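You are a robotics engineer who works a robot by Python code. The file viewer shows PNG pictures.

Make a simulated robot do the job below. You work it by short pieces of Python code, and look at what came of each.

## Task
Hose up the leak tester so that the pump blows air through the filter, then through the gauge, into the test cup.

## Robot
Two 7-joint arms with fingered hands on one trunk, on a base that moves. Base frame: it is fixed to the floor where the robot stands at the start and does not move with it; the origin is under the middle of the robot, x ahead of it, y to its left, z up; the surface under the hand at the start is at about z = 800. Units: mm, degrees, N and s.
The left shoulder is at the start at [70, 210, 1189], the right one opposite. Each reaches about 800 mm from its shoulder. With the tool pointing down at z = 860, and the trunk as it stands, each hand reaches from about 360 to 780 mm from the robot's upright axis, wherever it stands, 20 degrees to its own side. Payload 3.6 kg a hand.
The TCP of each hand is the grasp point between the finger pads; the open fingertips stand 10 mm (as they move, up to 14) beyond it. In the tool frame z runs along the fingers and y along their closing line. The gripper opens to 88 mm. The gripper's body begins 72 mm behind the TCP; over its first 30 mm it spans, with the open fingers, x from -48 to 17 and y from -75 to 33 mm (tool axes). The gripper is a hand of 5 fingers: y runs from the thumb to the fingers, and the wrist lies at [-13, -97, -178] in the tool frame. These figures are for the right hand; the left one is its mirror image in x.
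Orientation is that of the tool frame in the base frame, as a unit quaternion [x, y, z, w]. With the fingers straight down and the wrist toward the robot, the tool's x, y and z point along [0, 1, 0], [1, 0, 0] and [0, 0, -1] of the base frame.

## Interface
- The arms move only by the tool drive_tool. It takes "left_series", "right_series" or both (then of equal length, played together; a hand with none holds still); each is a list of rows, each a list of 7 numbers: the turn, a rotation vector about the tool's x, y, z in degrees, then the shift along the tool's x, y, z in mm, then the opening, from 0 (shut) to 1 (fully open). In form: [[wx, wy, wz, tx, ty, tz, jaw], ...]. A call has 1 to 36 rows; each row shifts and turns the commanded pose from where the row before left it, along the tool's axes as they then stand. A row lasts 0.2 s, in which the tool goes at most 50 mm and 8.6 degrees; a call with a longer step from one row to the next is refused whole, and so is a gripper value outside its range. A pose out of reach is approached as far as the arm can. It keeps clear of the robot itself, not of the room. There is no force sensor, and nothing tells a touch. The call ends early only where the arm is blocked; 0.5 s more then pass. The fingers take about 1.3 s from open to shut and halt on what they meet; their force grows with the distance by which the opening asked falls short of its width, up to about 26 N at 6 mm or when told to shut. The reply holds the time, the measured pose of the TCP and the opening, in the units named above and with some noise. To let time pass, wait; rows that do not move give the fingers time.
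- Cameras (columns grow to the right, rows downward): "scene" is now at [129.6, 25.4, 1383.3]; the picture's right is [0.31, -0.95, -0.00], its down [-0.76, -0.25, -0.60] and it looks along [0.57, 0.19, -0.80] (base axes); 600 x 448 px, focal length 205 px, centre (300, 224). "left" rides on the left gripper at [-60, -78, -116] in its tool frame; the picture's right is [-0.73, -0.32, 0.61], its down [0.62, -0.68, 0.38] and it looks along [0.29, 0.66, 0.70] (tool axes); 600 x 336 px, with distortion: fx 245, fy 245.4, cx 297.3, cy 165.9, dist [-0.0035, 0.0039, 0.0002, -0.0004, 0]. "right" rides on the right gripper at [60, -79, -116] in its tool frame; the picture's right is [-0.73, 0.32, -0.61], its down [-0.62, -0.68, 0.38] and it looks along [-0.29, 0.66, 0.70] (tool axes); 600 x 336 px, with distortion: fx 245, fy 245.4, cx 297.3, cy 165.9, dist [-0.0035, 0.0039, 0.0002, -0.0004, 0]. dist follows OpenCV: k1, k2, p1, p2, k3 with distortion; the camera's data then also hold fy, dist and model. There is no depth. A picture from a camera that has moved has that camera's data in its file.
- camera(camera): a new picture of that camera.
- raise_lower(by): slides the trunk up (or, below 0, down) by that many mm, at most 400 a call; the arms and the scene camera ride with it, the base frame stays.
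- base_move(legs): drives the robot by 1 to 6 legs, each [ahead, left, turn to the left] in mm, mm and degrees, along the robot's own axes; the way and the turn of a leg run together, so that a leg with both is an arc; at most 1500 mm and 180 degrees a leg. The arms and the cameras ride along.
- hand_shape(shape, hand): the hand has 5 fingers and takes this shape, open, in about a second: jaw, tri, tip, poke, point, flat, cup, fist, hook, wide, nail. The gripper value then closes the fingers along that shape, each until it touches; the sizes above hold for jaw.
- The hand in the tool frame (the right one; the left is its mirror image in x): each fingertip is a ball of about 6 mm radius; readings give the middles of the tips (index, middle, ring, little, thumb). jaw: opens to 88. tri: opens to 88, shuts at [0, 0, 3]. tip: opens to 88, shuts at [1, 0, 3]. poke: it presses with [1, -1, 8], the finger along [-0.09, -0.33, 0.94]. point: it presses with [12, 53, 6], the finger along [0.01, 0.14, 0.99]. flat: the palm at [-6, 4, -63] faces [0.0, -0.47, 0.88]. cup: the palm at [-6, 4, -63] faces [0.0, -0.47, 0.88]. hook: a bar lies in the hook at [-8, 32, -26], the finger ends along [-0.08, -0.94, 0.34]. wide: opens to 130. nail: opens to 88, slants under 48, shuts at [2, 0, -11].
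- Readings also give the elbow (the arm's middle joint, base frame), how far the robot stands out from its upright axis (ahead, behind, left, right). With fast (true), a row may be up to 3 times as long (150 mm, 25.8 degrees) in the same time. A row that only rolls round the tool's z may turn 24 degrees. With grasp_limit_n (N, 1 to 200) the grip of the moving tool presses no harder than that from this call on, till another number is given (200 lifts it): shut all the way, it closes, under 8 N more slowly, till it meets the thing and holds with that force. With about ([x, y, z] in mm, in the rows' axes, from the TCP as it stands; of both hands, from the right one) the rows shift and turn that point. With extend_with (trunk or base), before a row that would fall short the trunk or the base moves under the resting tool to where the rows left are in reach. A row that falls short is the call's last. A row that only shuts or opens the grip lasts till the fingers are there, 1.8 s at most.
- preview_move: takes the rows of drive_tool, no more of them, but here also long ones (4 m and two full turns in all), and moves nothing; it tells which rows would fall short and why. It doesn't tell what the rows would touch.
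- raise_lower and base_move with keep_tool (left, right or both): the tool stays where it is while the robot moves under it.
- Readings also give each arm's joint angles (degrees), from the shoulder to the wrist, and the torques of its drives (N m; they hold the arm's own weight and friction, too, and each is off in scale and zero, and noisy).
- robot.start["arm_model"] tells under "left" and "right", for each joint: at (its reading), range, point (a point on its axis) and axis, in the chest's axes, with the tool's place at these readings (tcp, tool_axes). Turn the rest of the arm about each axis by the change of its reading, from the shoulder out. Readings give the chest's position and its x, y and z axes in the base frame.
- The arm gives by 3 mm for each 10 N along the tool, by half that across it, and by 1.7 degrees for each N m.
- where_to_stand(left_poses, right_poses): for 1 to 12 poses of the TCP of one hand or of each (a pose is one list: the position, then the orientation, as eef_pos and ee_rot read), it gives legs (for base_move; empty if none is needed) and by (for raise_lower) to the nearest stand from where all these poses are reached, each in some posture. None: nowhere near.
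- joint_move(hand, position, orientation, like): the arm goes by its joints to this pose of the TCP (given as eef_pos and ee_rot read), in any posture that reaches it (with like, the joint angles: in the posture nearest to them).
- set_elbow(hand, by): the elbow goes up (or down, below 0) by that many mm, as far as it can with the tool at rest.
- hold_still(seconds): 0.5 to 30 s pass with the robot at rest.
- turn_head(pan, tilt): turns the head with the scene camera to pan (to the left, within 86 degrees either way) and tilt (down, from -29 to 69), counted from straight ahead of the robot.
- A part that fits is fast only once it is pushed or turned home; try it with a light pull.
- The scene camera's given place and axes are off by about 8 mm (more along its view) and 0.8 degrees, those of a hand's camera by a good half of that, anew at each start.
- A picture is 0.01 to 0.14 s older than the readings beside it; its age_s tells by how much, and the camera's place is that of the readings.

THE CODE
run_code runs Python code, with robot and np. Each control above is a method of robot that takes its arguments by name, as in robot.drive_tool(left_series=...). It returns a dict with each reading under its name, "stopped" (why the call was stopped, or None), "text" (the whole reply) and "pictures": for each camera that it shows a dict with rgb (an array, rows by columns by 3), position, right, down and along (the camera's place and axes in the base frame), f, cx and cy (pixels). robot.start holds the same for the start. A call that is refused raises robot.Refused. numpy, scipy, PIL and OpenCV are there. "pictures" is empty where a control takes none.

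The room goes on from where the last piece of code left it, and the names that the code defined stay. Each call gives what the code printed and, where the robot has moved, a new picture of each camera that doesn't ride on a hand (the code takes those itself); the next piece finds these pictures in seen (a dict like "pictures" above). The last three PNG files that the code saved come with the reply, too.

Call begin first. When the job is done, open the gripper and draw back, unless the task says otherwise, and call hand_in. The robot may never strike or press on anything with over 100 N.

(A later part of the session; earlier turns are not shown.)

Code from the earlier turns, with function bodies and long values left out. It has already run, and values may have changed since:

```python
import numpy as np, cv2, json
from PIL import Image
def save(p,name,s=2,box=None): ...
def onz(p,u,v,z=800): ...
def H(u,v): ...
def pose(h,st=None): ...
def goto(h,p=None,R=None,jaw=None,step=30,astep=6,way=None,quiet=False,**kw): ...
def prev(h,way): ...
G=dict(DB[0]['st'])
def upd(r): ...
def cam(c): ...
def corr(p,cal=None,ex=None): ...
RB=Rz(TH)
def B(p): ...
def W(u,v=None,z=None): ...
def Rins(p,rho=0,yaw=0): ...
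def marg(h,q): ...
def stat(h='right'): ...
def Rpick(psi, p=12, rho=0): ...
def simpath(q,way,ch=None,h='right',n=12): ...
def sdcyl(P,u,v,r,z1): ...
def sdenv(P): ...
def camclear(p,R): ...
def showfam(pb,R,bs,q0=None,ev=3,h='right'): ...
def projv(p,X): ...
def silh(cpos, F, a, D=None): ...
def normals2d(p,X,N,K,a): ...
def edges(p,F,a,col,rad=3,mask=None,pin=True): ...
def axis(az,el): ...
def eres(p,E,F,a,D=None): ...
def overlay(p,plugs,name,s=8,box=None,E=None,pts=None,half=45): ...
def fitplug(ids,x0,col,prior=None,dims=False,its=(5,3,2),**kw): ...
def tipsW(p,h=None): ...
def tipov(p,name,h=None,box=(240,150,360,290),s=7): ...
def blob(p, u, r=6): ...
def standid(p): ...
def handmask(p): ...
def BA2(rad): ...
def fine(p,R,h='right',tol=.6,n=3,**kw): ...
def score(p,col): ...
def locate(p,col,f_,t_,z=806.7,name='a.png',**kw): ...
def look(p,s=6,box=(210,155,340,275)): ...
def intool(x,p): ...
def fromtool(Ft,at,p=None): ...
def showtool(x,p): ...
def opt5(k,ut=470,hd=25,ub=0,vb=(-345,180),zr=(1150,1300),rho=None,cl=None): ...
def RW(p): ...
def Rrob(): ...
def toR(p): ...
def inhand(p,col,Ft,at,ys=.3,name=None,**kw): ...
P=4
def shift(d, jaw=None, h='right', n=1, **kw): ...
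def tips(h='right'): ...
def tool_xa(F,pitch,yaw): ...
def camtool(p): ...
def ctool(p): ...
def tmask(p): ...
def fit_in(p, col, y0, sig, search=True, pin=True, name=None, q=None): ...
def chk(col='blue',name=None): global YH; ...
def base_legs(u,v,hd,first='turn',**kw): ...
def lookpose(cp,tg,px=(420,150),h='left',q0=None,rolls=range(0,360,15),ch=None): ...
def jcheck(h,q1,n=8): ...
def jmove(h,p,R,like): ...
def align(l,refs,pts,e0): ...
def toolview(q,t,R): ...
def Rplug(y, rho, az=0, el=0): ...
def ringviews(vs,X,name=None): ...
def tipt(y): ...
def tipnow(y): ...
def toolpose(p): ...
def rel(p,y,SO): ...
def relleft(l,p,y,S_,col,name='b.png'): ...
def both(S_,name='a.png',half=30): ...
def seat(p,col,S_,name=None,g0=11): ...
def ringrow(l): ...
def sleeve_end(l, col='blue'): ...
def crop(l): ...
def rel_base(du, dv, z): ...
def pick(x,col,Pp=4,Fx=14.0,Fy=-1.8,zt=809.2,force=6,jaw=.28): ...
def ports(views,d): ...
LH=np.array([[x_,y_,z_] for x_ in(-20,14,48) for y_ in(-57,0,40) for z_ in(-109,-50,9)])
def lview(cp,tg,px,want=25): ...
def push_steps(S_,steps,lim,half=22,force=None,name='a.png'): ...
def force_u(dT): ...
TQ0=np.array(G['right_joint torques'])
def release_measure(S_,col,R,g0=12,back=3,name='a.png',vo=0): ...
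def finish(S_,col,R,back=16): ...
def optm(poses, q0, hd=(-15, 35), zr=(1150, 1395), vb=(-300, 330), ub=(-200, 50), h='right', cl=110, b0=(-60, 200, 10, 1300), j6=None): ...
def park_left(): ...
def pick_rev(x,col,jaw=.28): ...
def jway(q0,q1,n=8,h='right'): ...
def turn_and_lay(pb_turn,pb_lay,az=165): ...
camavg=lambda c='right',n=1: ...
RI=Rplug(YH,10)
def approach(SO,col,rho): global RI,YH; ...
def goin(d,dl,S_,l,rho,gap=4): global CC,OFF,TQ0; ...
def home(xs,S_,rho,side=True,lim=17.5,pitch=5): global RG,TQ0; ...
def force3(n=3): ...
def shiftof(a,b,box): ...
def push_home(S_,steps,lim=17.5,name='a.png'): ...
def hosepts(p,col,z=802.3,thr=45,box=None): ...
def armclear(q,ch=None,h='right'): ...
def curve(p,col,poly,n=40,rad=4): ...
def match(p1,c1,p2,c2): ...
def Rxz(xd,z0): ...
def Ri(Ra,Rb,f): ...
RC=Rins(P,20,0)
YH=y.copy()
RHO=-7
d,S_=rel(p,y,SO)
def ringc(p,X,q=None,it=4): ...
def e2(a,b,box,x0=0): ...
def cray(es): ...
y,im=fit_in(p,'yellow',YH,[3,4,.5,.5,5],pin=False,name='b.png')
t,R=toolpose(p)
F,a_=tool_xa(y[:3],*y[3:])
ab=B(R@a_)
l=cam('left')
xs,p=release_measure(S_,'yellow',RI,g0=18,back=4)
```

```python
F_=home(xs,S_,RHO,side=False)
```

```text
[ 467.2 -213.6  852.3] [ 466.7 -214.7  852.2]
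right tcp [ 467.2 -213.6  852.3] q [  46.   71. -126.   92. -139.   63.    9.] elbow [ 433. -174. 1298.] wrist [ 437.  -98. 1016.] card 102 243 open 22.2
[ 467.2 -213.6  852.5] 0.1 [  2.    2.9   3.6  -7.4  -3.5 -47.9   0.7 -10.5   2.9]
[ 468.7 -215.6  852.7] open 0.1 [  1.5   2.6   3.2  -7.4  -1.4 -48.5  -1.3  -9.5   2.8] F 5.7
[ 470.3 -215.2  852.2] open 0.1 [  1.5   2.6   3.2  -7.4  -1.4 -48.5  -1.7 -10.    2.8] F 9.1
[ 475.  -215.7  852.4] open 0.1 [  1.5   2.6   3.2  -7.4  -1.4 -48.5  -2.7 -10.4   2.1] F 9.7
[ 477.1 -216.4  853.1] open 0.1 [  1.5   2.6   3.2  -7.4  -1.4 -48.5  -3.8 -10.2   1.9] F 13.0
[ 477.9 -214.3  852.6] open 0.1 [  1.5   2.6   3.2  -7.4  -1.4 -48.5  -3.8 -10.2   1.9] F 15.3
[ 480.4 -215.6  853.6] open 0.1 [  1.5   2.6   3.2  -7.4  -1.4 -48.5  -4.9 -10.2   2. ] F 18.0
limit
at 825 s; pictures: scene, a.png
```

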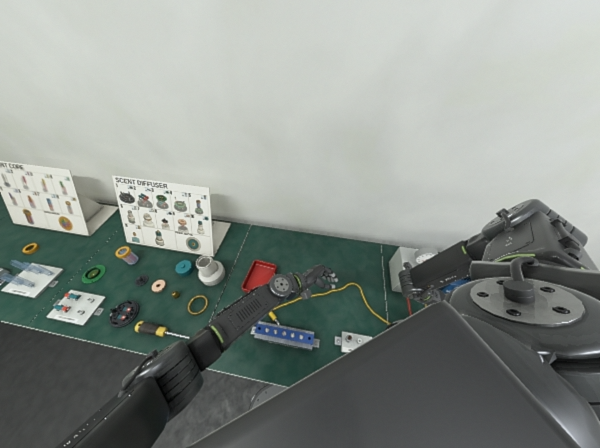

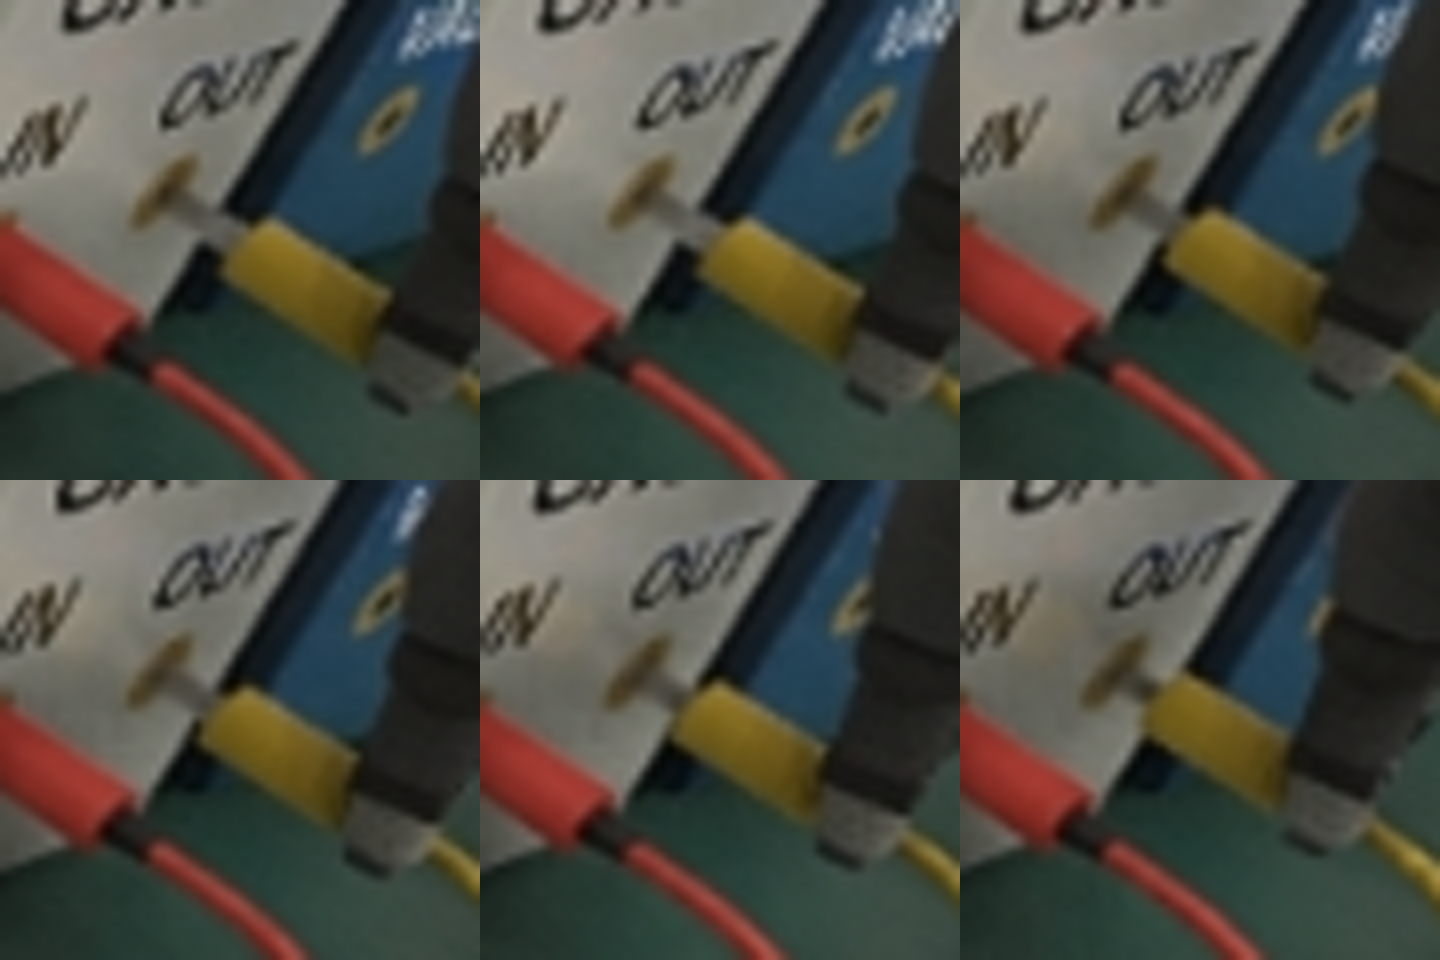

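```python
F_=push_home(S_,[0,2,2,2,2,2,2,2],21)
```

```text
[ 480.5 -215.3  853.4] [  1.5   2.6   3.2  -7.4  -1.4 -48.5  -4.9 -10.2   2. ] F 16.5
[ 482.7 -215.3  854.5] [  1.5   2.6   3.2  -7.4  -1.4 -48.5  -4.9 -10.2   2. ] F 15.6
[ 485.3 -216.4  855.3] [  1.5   2.6   3.2  -7.4  -1.4 -48.5  -4.9 -10.2   2. ] F 15.7
[ 488.9 -215.6  853.7] [  1.5   2.6   3.2  -7.4  -1.4 -48.5  -3.6  -9.7   2.3] F 13.8
[ 490.2 -215.   853.8] [  1.5   2.6   3.2  -7.4  -1.4 -48.5  -3.6  -9.7   2.3] F 14.3
[ 491.5 -215.9  855. ] [  1.5   2.6   3.2  -7.4  -1.4 -48.5  -3.6  -9.7   2.3] F 17.9
[ 491.8 -215.9  855.2] [  1.5   2.6   3.2  -7.4  -1.4 -48.5  -4.1  -9.6   1.7] F 21.9
limit
at 838 s; pictures: scene, a.png
```

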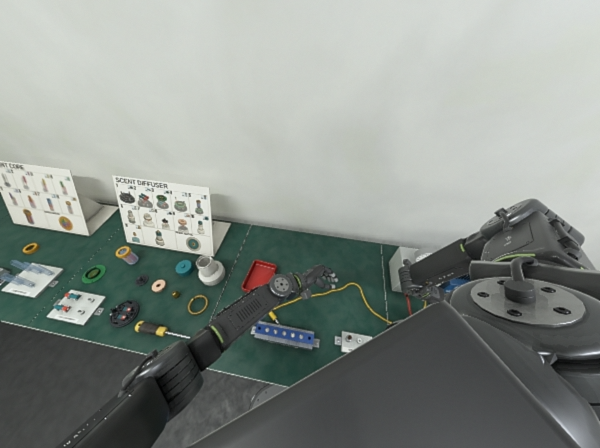

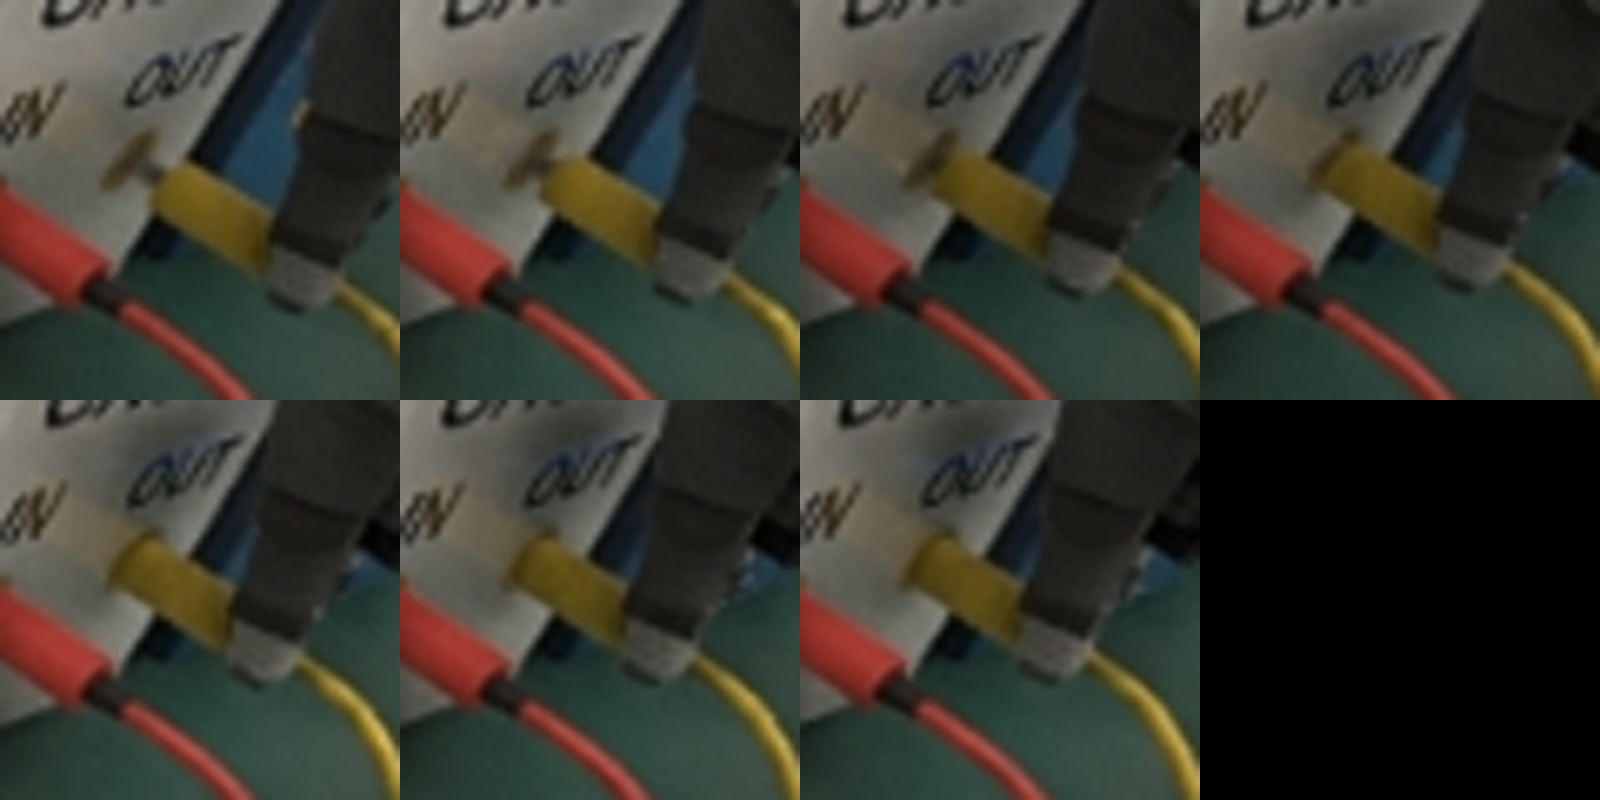

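```python
finish(S_,'yellow',RI,back=12.5)
```

```text
unloaded F 1.1
right tcp [ 454.  -211.2  886.9] q [  48.   78. -125.  102. -144.   68.    5.] elbow [ 423. -197. 1326.] wrist [ 423.  -97. 1051.] card 96 266 open 23.5
fit [ 519.8 -212.5  849.4   -0.     0.1] n [34] med res 0.21
gap 1.437895252125486
at 842 s; pictures: scene, a.png, b.png
```

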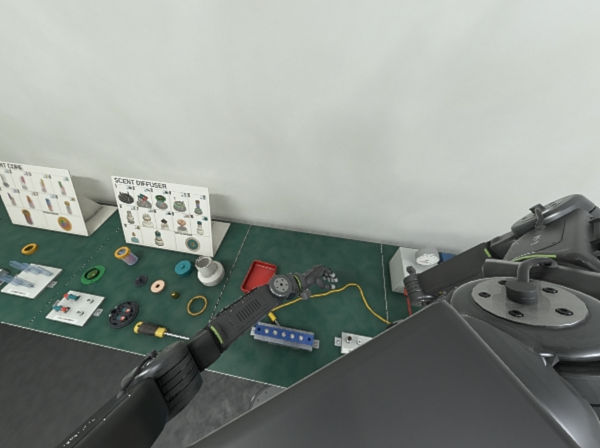

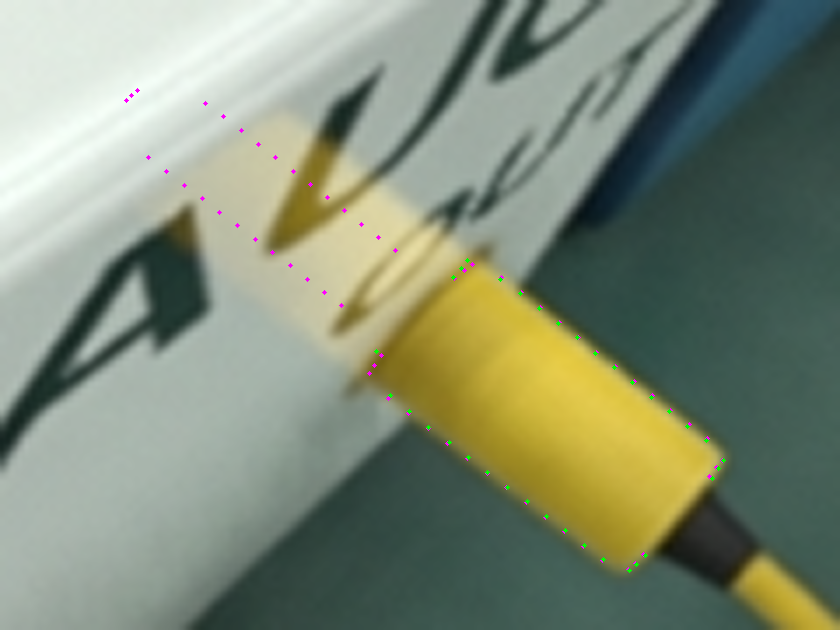

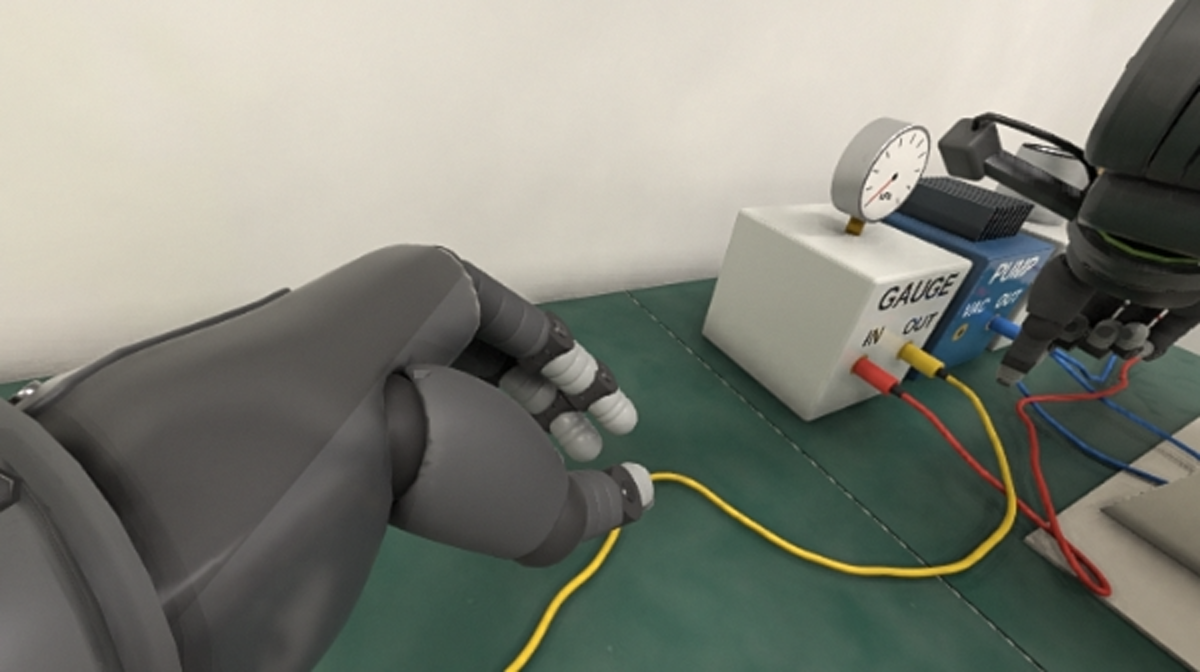

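```python
p=cam('right')
xa=seat(p,'yellow',S_,None,g0=1); xb=seat(p,'red',S_+[0,60,0],'b.png',g0=1); print(xa,xb)
goto('right',way=[(W(456,-200,945),Rins(P,0)),(W(465,-60,970),RC)],step=25,quiet=True); stat()
upd(robot.hand_shape(shape='tri',hand='right')); shift([0,0,0],jaw=.28)
tg=np.array([355,310,807.]); ql=np.array(G['left_joint angles'])
for cp in [(400,380,1020),(380,360,1050),(420,400,1050)]:
    out=lookpose(cp,tg,px=(440,150),q0=ql,rolls=range(0,360,15))
    for o in out[:3]:
        Pb=(LH@o[3].T+o[2])@RB; print(cp,round(o[0]),round(o[1]),B(o[2]).round(),'minz',Pb[:,2].min().round())
s=cam('scene'); save(s,'s.png',6,(230,250,400,370))
```

```text
fit [ 519.7 -212.5  849.4    0.1    0.1] n [33] med res 0.18
fit [ 519.7 -152.6  849.4    0.     0.1] n [30] med res 0.14
[ 519.7 -212.5  849.4    0.1    0.1] [ 519.7 -152.6  849.4    0.     0.1]
right tcp [464.1 -59.  969. ] q [  57.   91. -112.  125. -134.   65.   -1.] elbow [ 396. -231. 1376.] wrist [ 439.  -29. 1168.] card 189 309 open 23.4
(400, 380, 1020) 59 21 [408. 410. 871.] minz 832.0
(400, 380, 1020) 60 17 [426. 398. 871.] minz 835.0
(400, 380, 1020) 60 24 [388. 417. 873.] minz 834.0
(380, 360, 1050) 61 16 [396. 409. 907.] minz 876.0
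(380, 360, 1050) 63 19 [415. 399. 907.] minz 877.0
(380, 360, 1050) 63 0 [375. 414. 908.] minz 876.0
(420, 400, 1050) 59 21 [415. 428. 901.] minz 859.0
(420, 400, 1050) 59 14 [433. 417. 899.] minz 859.0
(420, 400, 1050) 62 25 [394. 433. 904.] minz 862.0
at 848 s; pictures: scene, b.png, s.png
```

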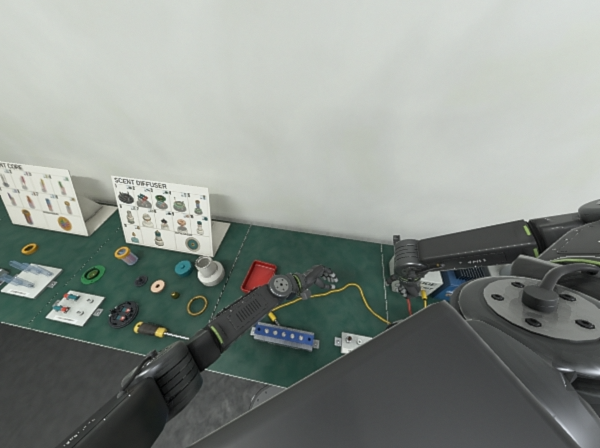

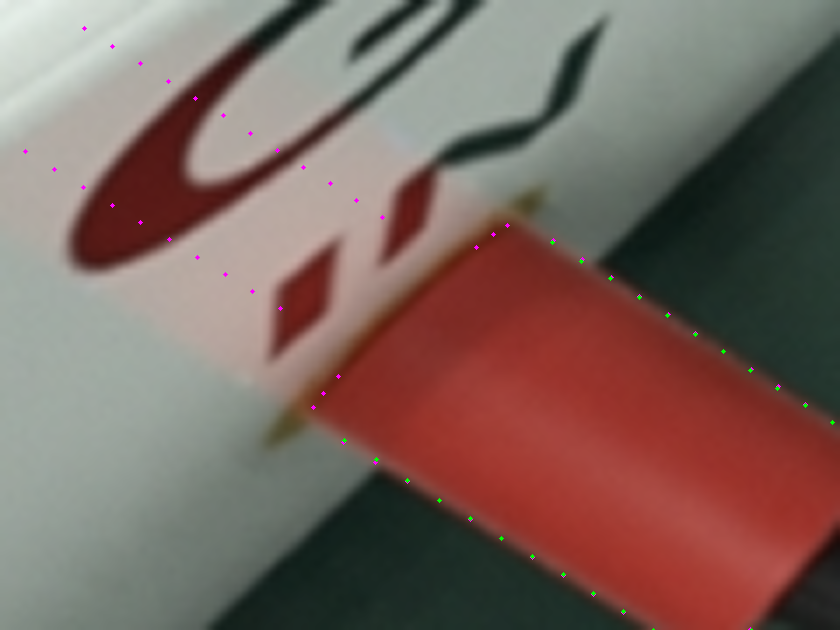

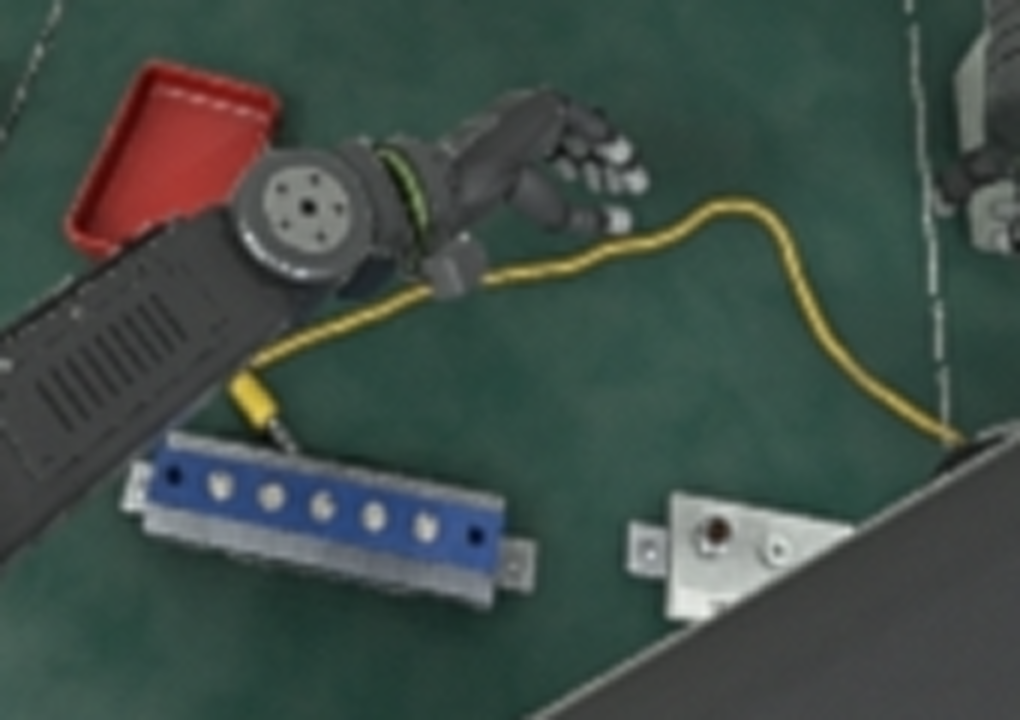

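```python
out=lookpose((390,330,1080),tg,px=(430,170),q0=ql,rolls=range(0,360,15)); o=[o for o in out if o[1]>12][0]; Pb=(LH@o[3].T+o[2])@RB; print(B(o[2]),Pb[:,2].min())
way=[(W(430,220,990),Ri(pose('left')[1],o[3],.4)),(o[2],o[3])]; t=prev('left',way); print(t[:40]); assert 'every row' in t
goto('left',way=way,step=35,quiet=True); upd(robot.hold_still(seconds=.5)); stat('left'); l=cam('left'); save(l,'l.png'); qq=corr(l); c_=projv(qq,W(tg)).round().astype(int); save(l,'a.png',7,(c_[0]-70,c_[1]-60,c_[0]+70,c_[1]+60)); print(c_)
```

```text
[426.3 372.1 938.4] 909.1964954081441
every row is in reach
left fingertips at
left tcp [426.1 373.8 938.6] q [  74.    0. -119.   66.   89.  -49.    6.] elbow [ 221.  507. 1300.] wrist [ 436.  390. 1140.] card 571 711 open 7.9
[436 178]
at 852 s; pictures: scene, l.png, a.png
```

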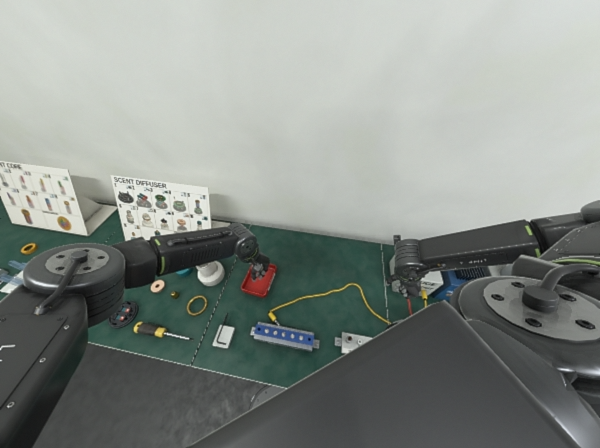

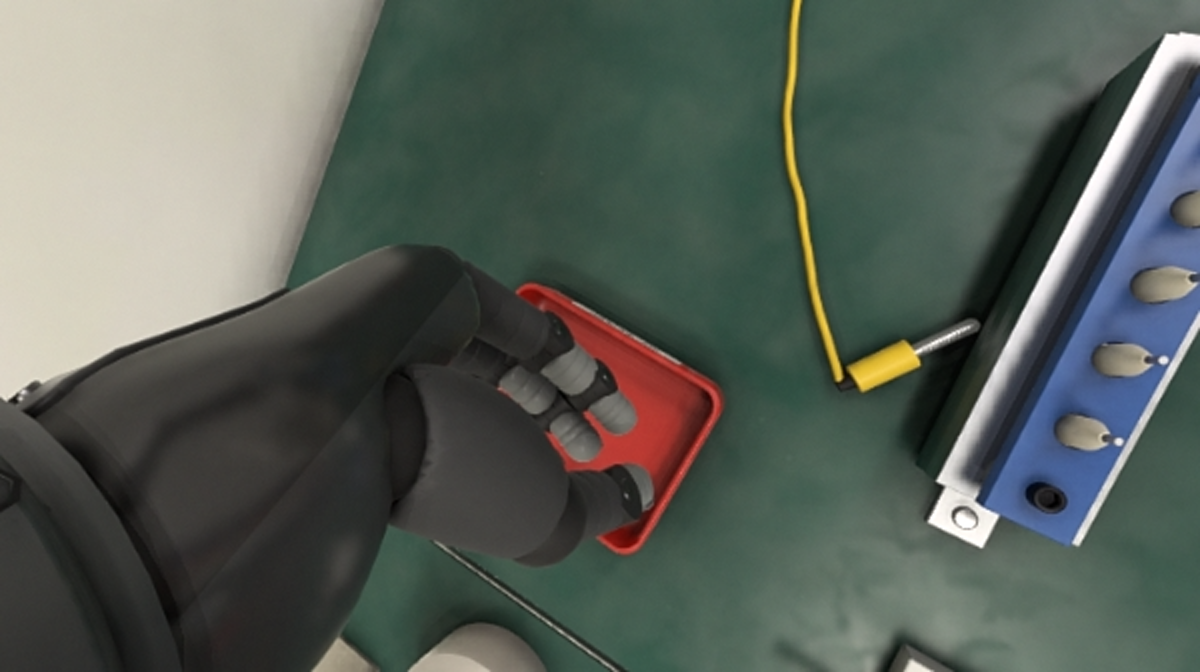

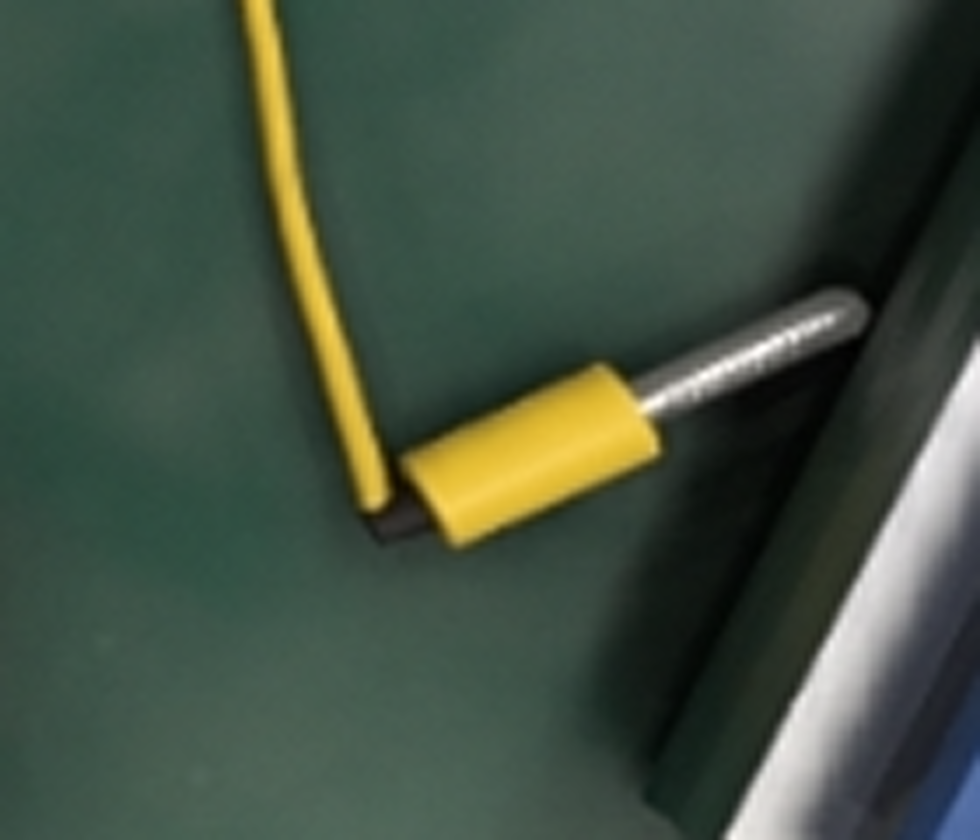

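```python
F=B(onz(qq,*H(912,352),806.7)); T=B(onz(qq,*H(979,324),806.7)); az=np.degrees(np.arctan2(*(T-F)[1::-1])); print(F,T,az)
x,E=fitplug([l['id']],[*F,az,0],'yellow',prior=lambda y:[(y[2]-806.7)/.1,y[4]/.2],its=(4,3,2)); print(x)
b1=B(onz(qq,*H(918,466),800)); b2=B(onz(qq,*H(1107,85),800)); print('base edge',b1,b2)
for nm,px in [('top near corner',(940,482)),('top far corner',(1167,33))]:
    print(nm,[B(onz(qq,*H(*px),z)).round() for z in(825,830,835,840)])
for nm,px in [('blue near corner',(985,505)),('cone tip',(1118,442))]:
    print(nm,[B(onz(qq,*H(*px),z)).round() for z in(840,850,860,870,880)])
s=cam('scene'); save(s,'s.png',10,(240,300,330,360))
```

```text
[340.8 301.3 806.7] [321.4 278.7 806.7] -130.4938076521569
fit [ 340.9  301.7  806.7 -128.3    0. ] n [63] med res 0.11
[ 340.9  301.7  806.7 -128.3    0. ]
base edge [316.  350.2 800. ] [316.8 160.9 800. ]
top near corner [array([314., 351., 825.]), array([315., 350., 830.]), array([317., 350., 835.]), array([318., 349., 840.])]
top far corner [array([314., 153., 825.]), array([316., 156., 830.]), array([318., 160., 835.]), array([319., 163., 840.])]
blue near corner [array([302., 350., 840.]), array([306., 349., 850.]), array([310., 348., 860.]), array([314., 348., 870.]), array([318., 347., 880.])]
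cone tip [array([275., 309., 840.]), array([280., 309., 850.]), array([286., 310., 860.]), array([291., 311., 870.]), array([296., 312., 880.])]
at 852 s; pictures: s.png
```

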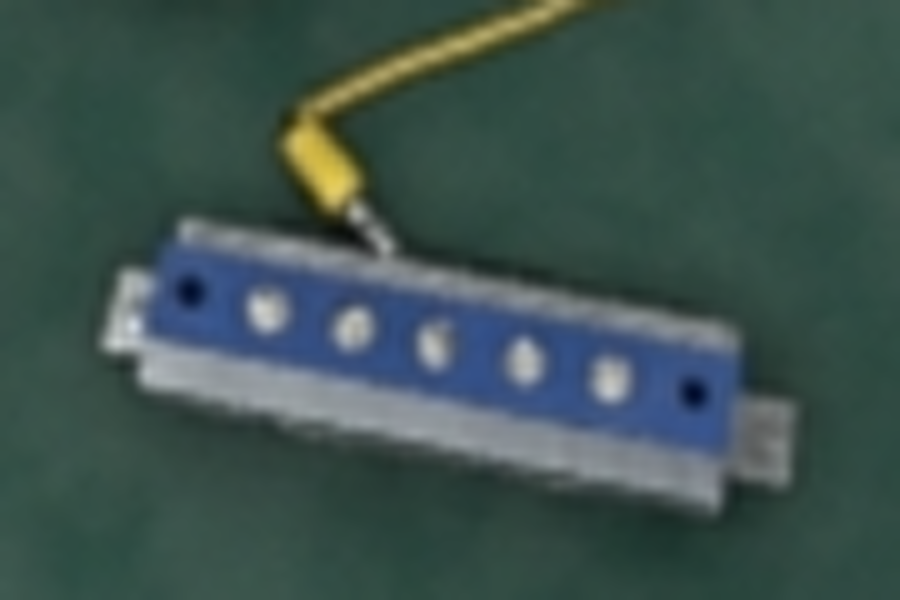

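```python
print('tray',[B(onz(qq,*H(*px),822)).round() for px in[(722,395),(628,553),(522,287)]])
Cn=x[:3]-13.75*B(axis(x[3],0)); print(Cn)
A=(np.r_[Cn[:2],811],Rpick(52,P,8)); 
for lay,az in [((410,290),5),((420,280),15)]:
    xx,ok=optm([A,(np.r_[lay,811.],Rpick(az,P,5)),(np.r_[lay,809.],Rpick(az-180,P))],[np.array([60,20,-120,80,-130,60,-30.]),np.array([60,20,-120,70,-100,60,0.]),np.array([50,20,-106,50,-40,44,90.])],b0=(-60,240,20,1360),ub=(-250,50))
xx,ok=optm([A],[np.array([60,20,-120,80,-130,60,-30.])],b0=(-60,240,20,1360),ub=(-250,50))
```

```text
tray [array([411., 356., 822.]), array([422., 454., 822.]), array([540., 348., 822.])]
[349.4 312.5 806.7]
ok marg 20 base [-169.  330.   35. 1395.] [array([  59.,   37., -126.,   79., -143.,   57.,  -22.]), array([  59.,   26., -127.,   47., -100.,   61.,  -18.]), array([ 40.,  35., -87.,  22., -28.,  52.,  67.])]
ok marg 20 base [-142.  319.   35. 1395.] [array([  58.,   36., -127.,   82., -144.,   61.,  -18.]), array([  60.,   30., -127.,   58., -111.,   61.,  -15.]), array([ 41.,  35., -90.,  22., -30.,  56.,  61.])]
ok marg 30 base [-242.  318.   30. 1393.] [array([  56.,   28., -117.,   55., -133.,   51.,  -45.])]
at 852 s; pictures: none, as the robot has not moved
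```

```python
for c_ in [(372,342),(347,360)]:
    xx,ok=optm([(np.r_[c_,809.],Rpick(-128,P)),(np.r_[c_,809.]+[20,-40,90],Rpick(-80,P,30)),(np.array([440,150,950.]),Rpick(0,P,20))],[np.array([50,20,-106,50,-60,54,80.]),np.array([55,25,-110,60,-80,55,60.]),np.array([70,40,-120,90,-110,60,20.])],b0=(-80,280,25,1360),ub=(-250,50))
def RLp(az,roll):
    # left hand, forward grip: tool x against the pin; roll>0 leans the hand toward its fingers' side
    xd=-B(axis(az,0)); z=np.array([0,0,-1.]); yv=np.cross(z,xd); r=np.radians(roll); z2=z*np.cos(r)-yv*np.sin(r)
    return RB@np.array([xd,np.cross(z2,xd),z2]).T
RL1=RLp(x[3],10); Gp=x[:3]-19*B(axis(x[3],0)); ax_=-B(axis(x[3],0)); print(Gp,B(RL1@[13,-97,-178]),B(RL1[:,1]))
way=[(W(Gp[0]+10,Gp[1],900),RL1),(W(Gp[0],Gp[1],850),RL1),(W(Gp[0],Gp[1],812),RL1),(W(*(Gp+40*ax_)[:2],812),RL1)]
out,ok=simpath(np.array(G['left_joint angles']),way,h='left'); print(ok,[(q.round(),round(marg('left',q))) for q in out[11::12]]); print(prev('left',way)[:300])
```

```text
ok marg 22 base [-125.  330.   35. 1395.] [array([  53.,   28., -125.,   32.,  -18.,   59.,   45.]), array([  72.,   50., -123.,   90.,  -99.,   49.,   73.]), array([  79.,   75., -125.,   97., -114.,   59.,  -18.])]
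ok marg 22 base [-145.  330.   35. 1395.] [array([  54.,   26., -125.,   32.,  -19.,   59.,   47.]), array([  72.,   47., -123.,   90.,  -98.,   50.,   75.]), array([  79.,   73., -125.,   92., -111.,   59.,  -21.])]
[352.7 316.6 806.7] [-42.7  50.2 192.1] [ 0.8 -0.6 -0.2]
True [(array([  68.,   12., -123.,   90.,   47.,  -31.,   33.]), 24), (array([  61.,   10., -124.,   81.,   43.,  -26.,   32.]), 23), (array([  57.,    6., -126.,   71.,   44.,  -21.,   29.]), 21), (array([  63.,    2., -136.,   64.,   63.,  -11.,   21.]), 11)]
every row is in reach
left fingertips at the last pose, as now bent (base frame): [[299.0, 416.0, 806.0], [304.0, 429.0, 807.0], [311.0, 441.0, 810.0], [319.0, 452.0, 819.0], [281.0, 430.0, 811.0]]
at 852 s; pictures: scene
```

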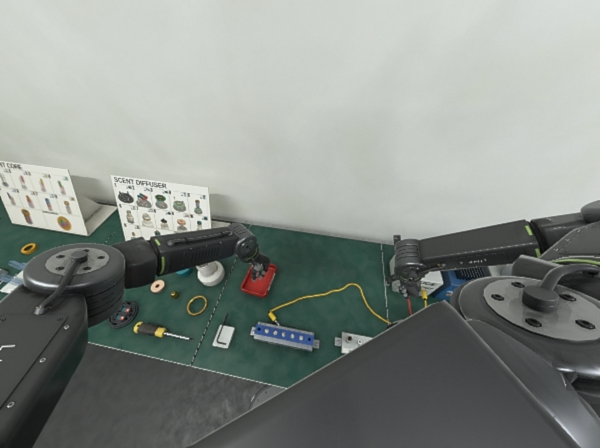

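```python
upd(robot.hand_shape(shape='tip',hand='left')); shift([0,0,0],jaw=.26,h='left')
goto('left',way=[(W(Gp[0]+20,Gp[1]+10,915),RL1),(W(Gp[0]+6,Gp[1]-4,860),RL1)],step=20,quiet=True); upd(robot.hold_still(seconds=.5)); stat('left'); print(np.array(G['left_fingertips']))
l=cam('left'); save(l,'l.png')
x,E=fitplug([l['id']],x,'yellow',prior=lambda y:[(y[2]-806.7)/.1,y[4]/.2],its=(5,3,2)); overlay(corr(l),[(W(x[:3]),axis(*x[3:5]))],'a.png',E=E[0])
```

```text
left tcp [360.8 312.5 859.3] q [  58.   12. -117.   82.   45.  -32.   24.] elbow [ 154.  534. 1226.] wrist [ 315.  361. 1054.] card 532 722 open 21.3
[[ -1.2  17.1   4.2]
 [  6.8  -3.2 -39.9]
 [ 20.6  -6.6 -46.2]
 [ 31.4  -7.3 -51.5]
 [ -0.1 -18.2   2.4]]
fit [ 342.2  302.3  806.7 -128.3    0. ] n [57] med res 0.15
at 858 s; pictures: scene, l.png, a.png
```

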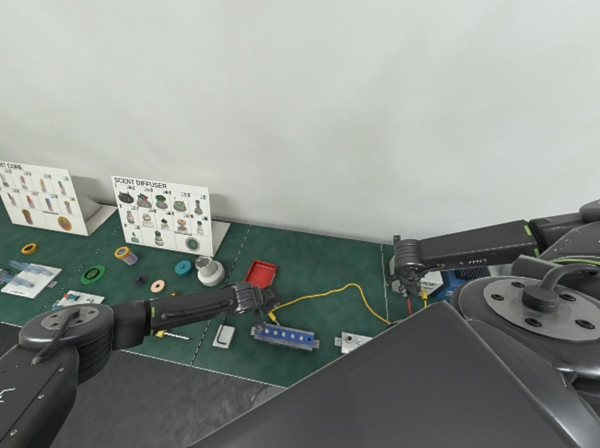

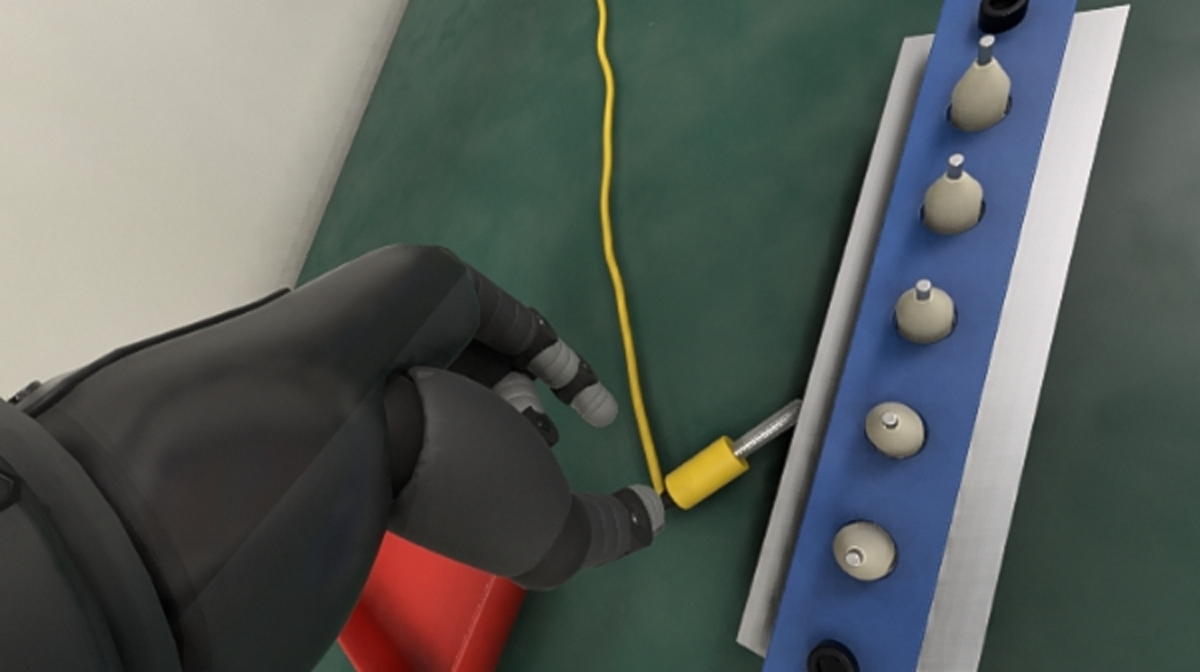

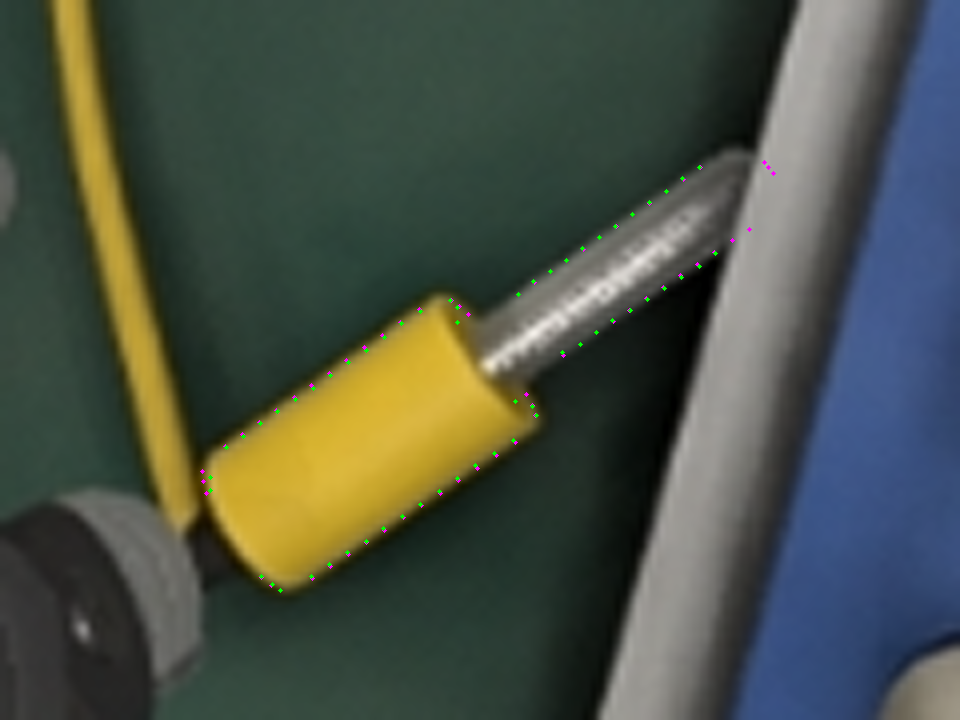

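```python
Gp=x[:3]-18*B(axis(x[3],0)); Tg=W(Gp)-RL1@[-0.5,-0.5,0]; Tg[2]=822
goto('left',way=[(Tg+[0,0,14],RL1),(Tg,RL1)],step=7,quiet=True); upd(robot.hold_still(seconds=.5)); stat('left'); print(np.round(G['left_joint torques'],1))
l=cam('left'); x_,E=fitplug([l['id']],x,'yellow',prior=lambda y:[(y[2]-806.7)/.1,y[4]/.2],mask=lambda u,k:u[0]>325 or u[1]<235,its=(5,3,2)); overlay(corr(l),[(W(x_[:3]),axis(*x_[3:5]))],'a.png',7,(250,160,400,290),E=E[0]); c=cam('right'); save(c,'b.png')
```

```text
left tcp [353.9 317.6 821.4] q [  54.   10. -118.   74.   44.  -27.   22.] elbow [ 148.  519. 1206.] wrist [ 309.  365. 1016.] card 535 714 open 21.3
[10.7 -0.9  4.6  2.  -0.1  0.3  0.1]
fit [ 342.8  302.6  806.7 -129.5   -0. ] n [8] med res 0.00
at 860 s; pictures: scene, a.png, b.png
```

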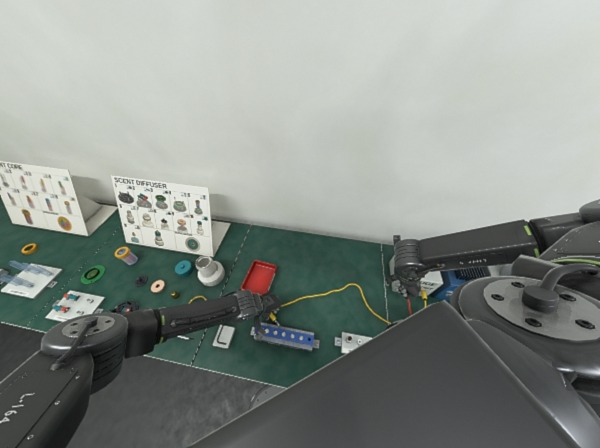

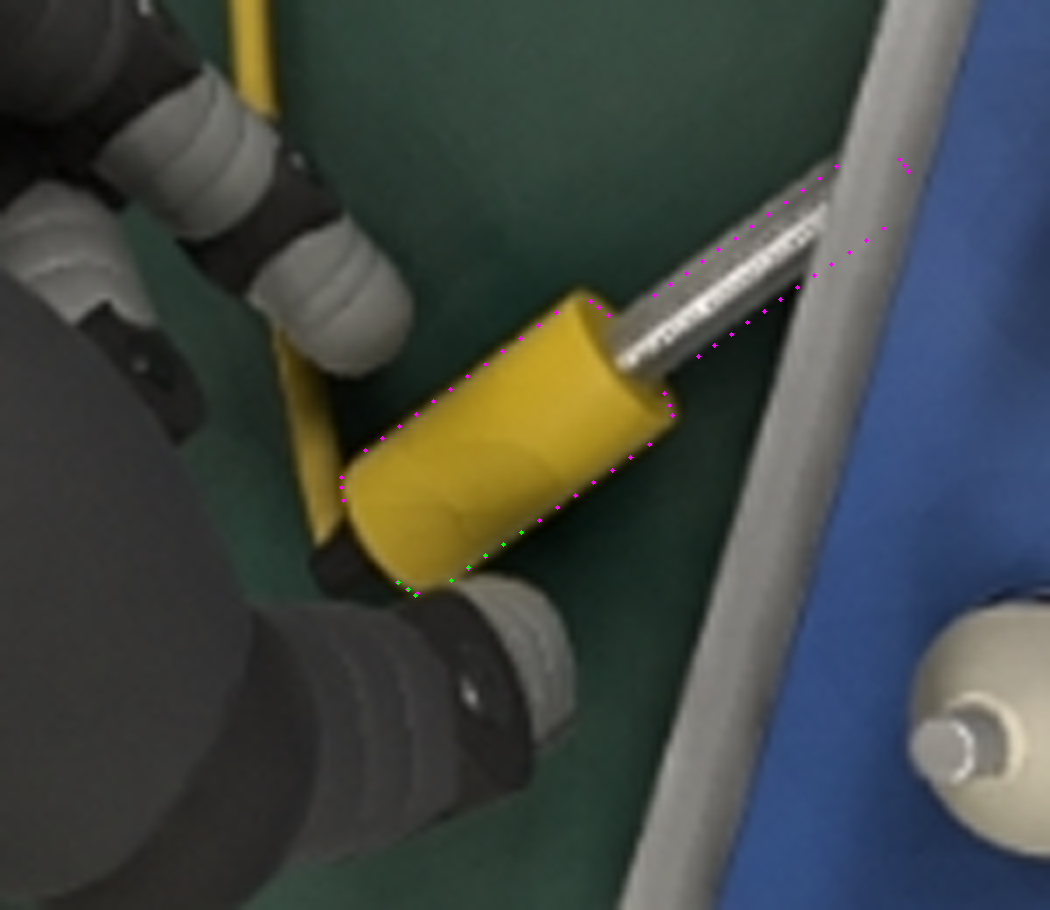

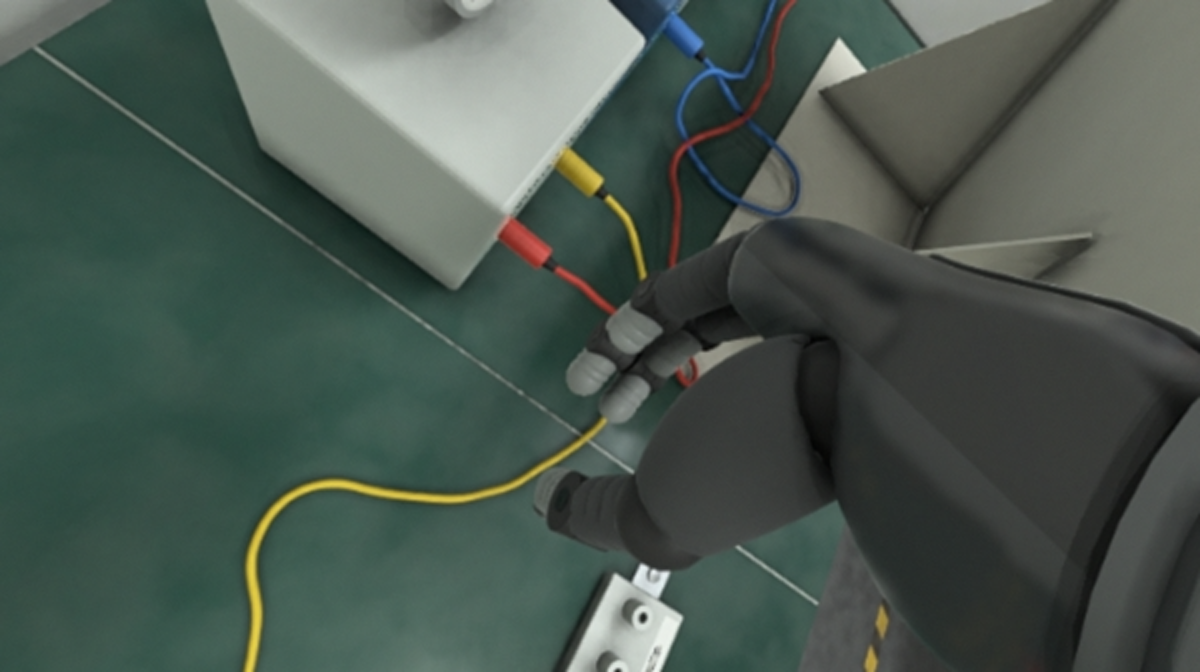

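```python
shift([0,0,-9.8],h='left',n=3); print(B(pose('left')[0]),np.round(G['left_joint torques'],1))
shift([0,0,0],jaw=0,h='left',n=2,grasp_limit_n=4); print(G['left_opening'],tips('left')); l1=cam('left')
shift([0,0,1.5],h='left'); shift(42*ax_,h='left',n=7); upd(robot.hold_still(seconds=.5)); print(G['left_opening'],tips('left')); stat('left')
l=cam('left'); Image.fromarray(np.hstack([overlay(q_,[],None,5,(250,160,400,290)) for q_ in(l1,l)])).save('a.png'); save(l,'l.png')
```

```text
[353.8 317.4 813.6] [ 9.3 -0.8  3.5  1.  -0.1  0.   0. ]
8.2 [  0.5  10.4   2.5   6.9  -3.  -45.3  -0.4 -11.5   3.3]
8.1 [ -0.3  11.3   3.9   7.3  -3.4 -46.   -0.8  -9.4   2.6]
left tcp [379.3 350.6 812.8] q [  54.    8. -117.   64.   62.  -22.    3.] elbow [ 155.  513. 1208.] wrist [ 335.  399. 1008.] card 569 711 open 8.1
at 866 s; pictures: scene, a.png, l.png
```

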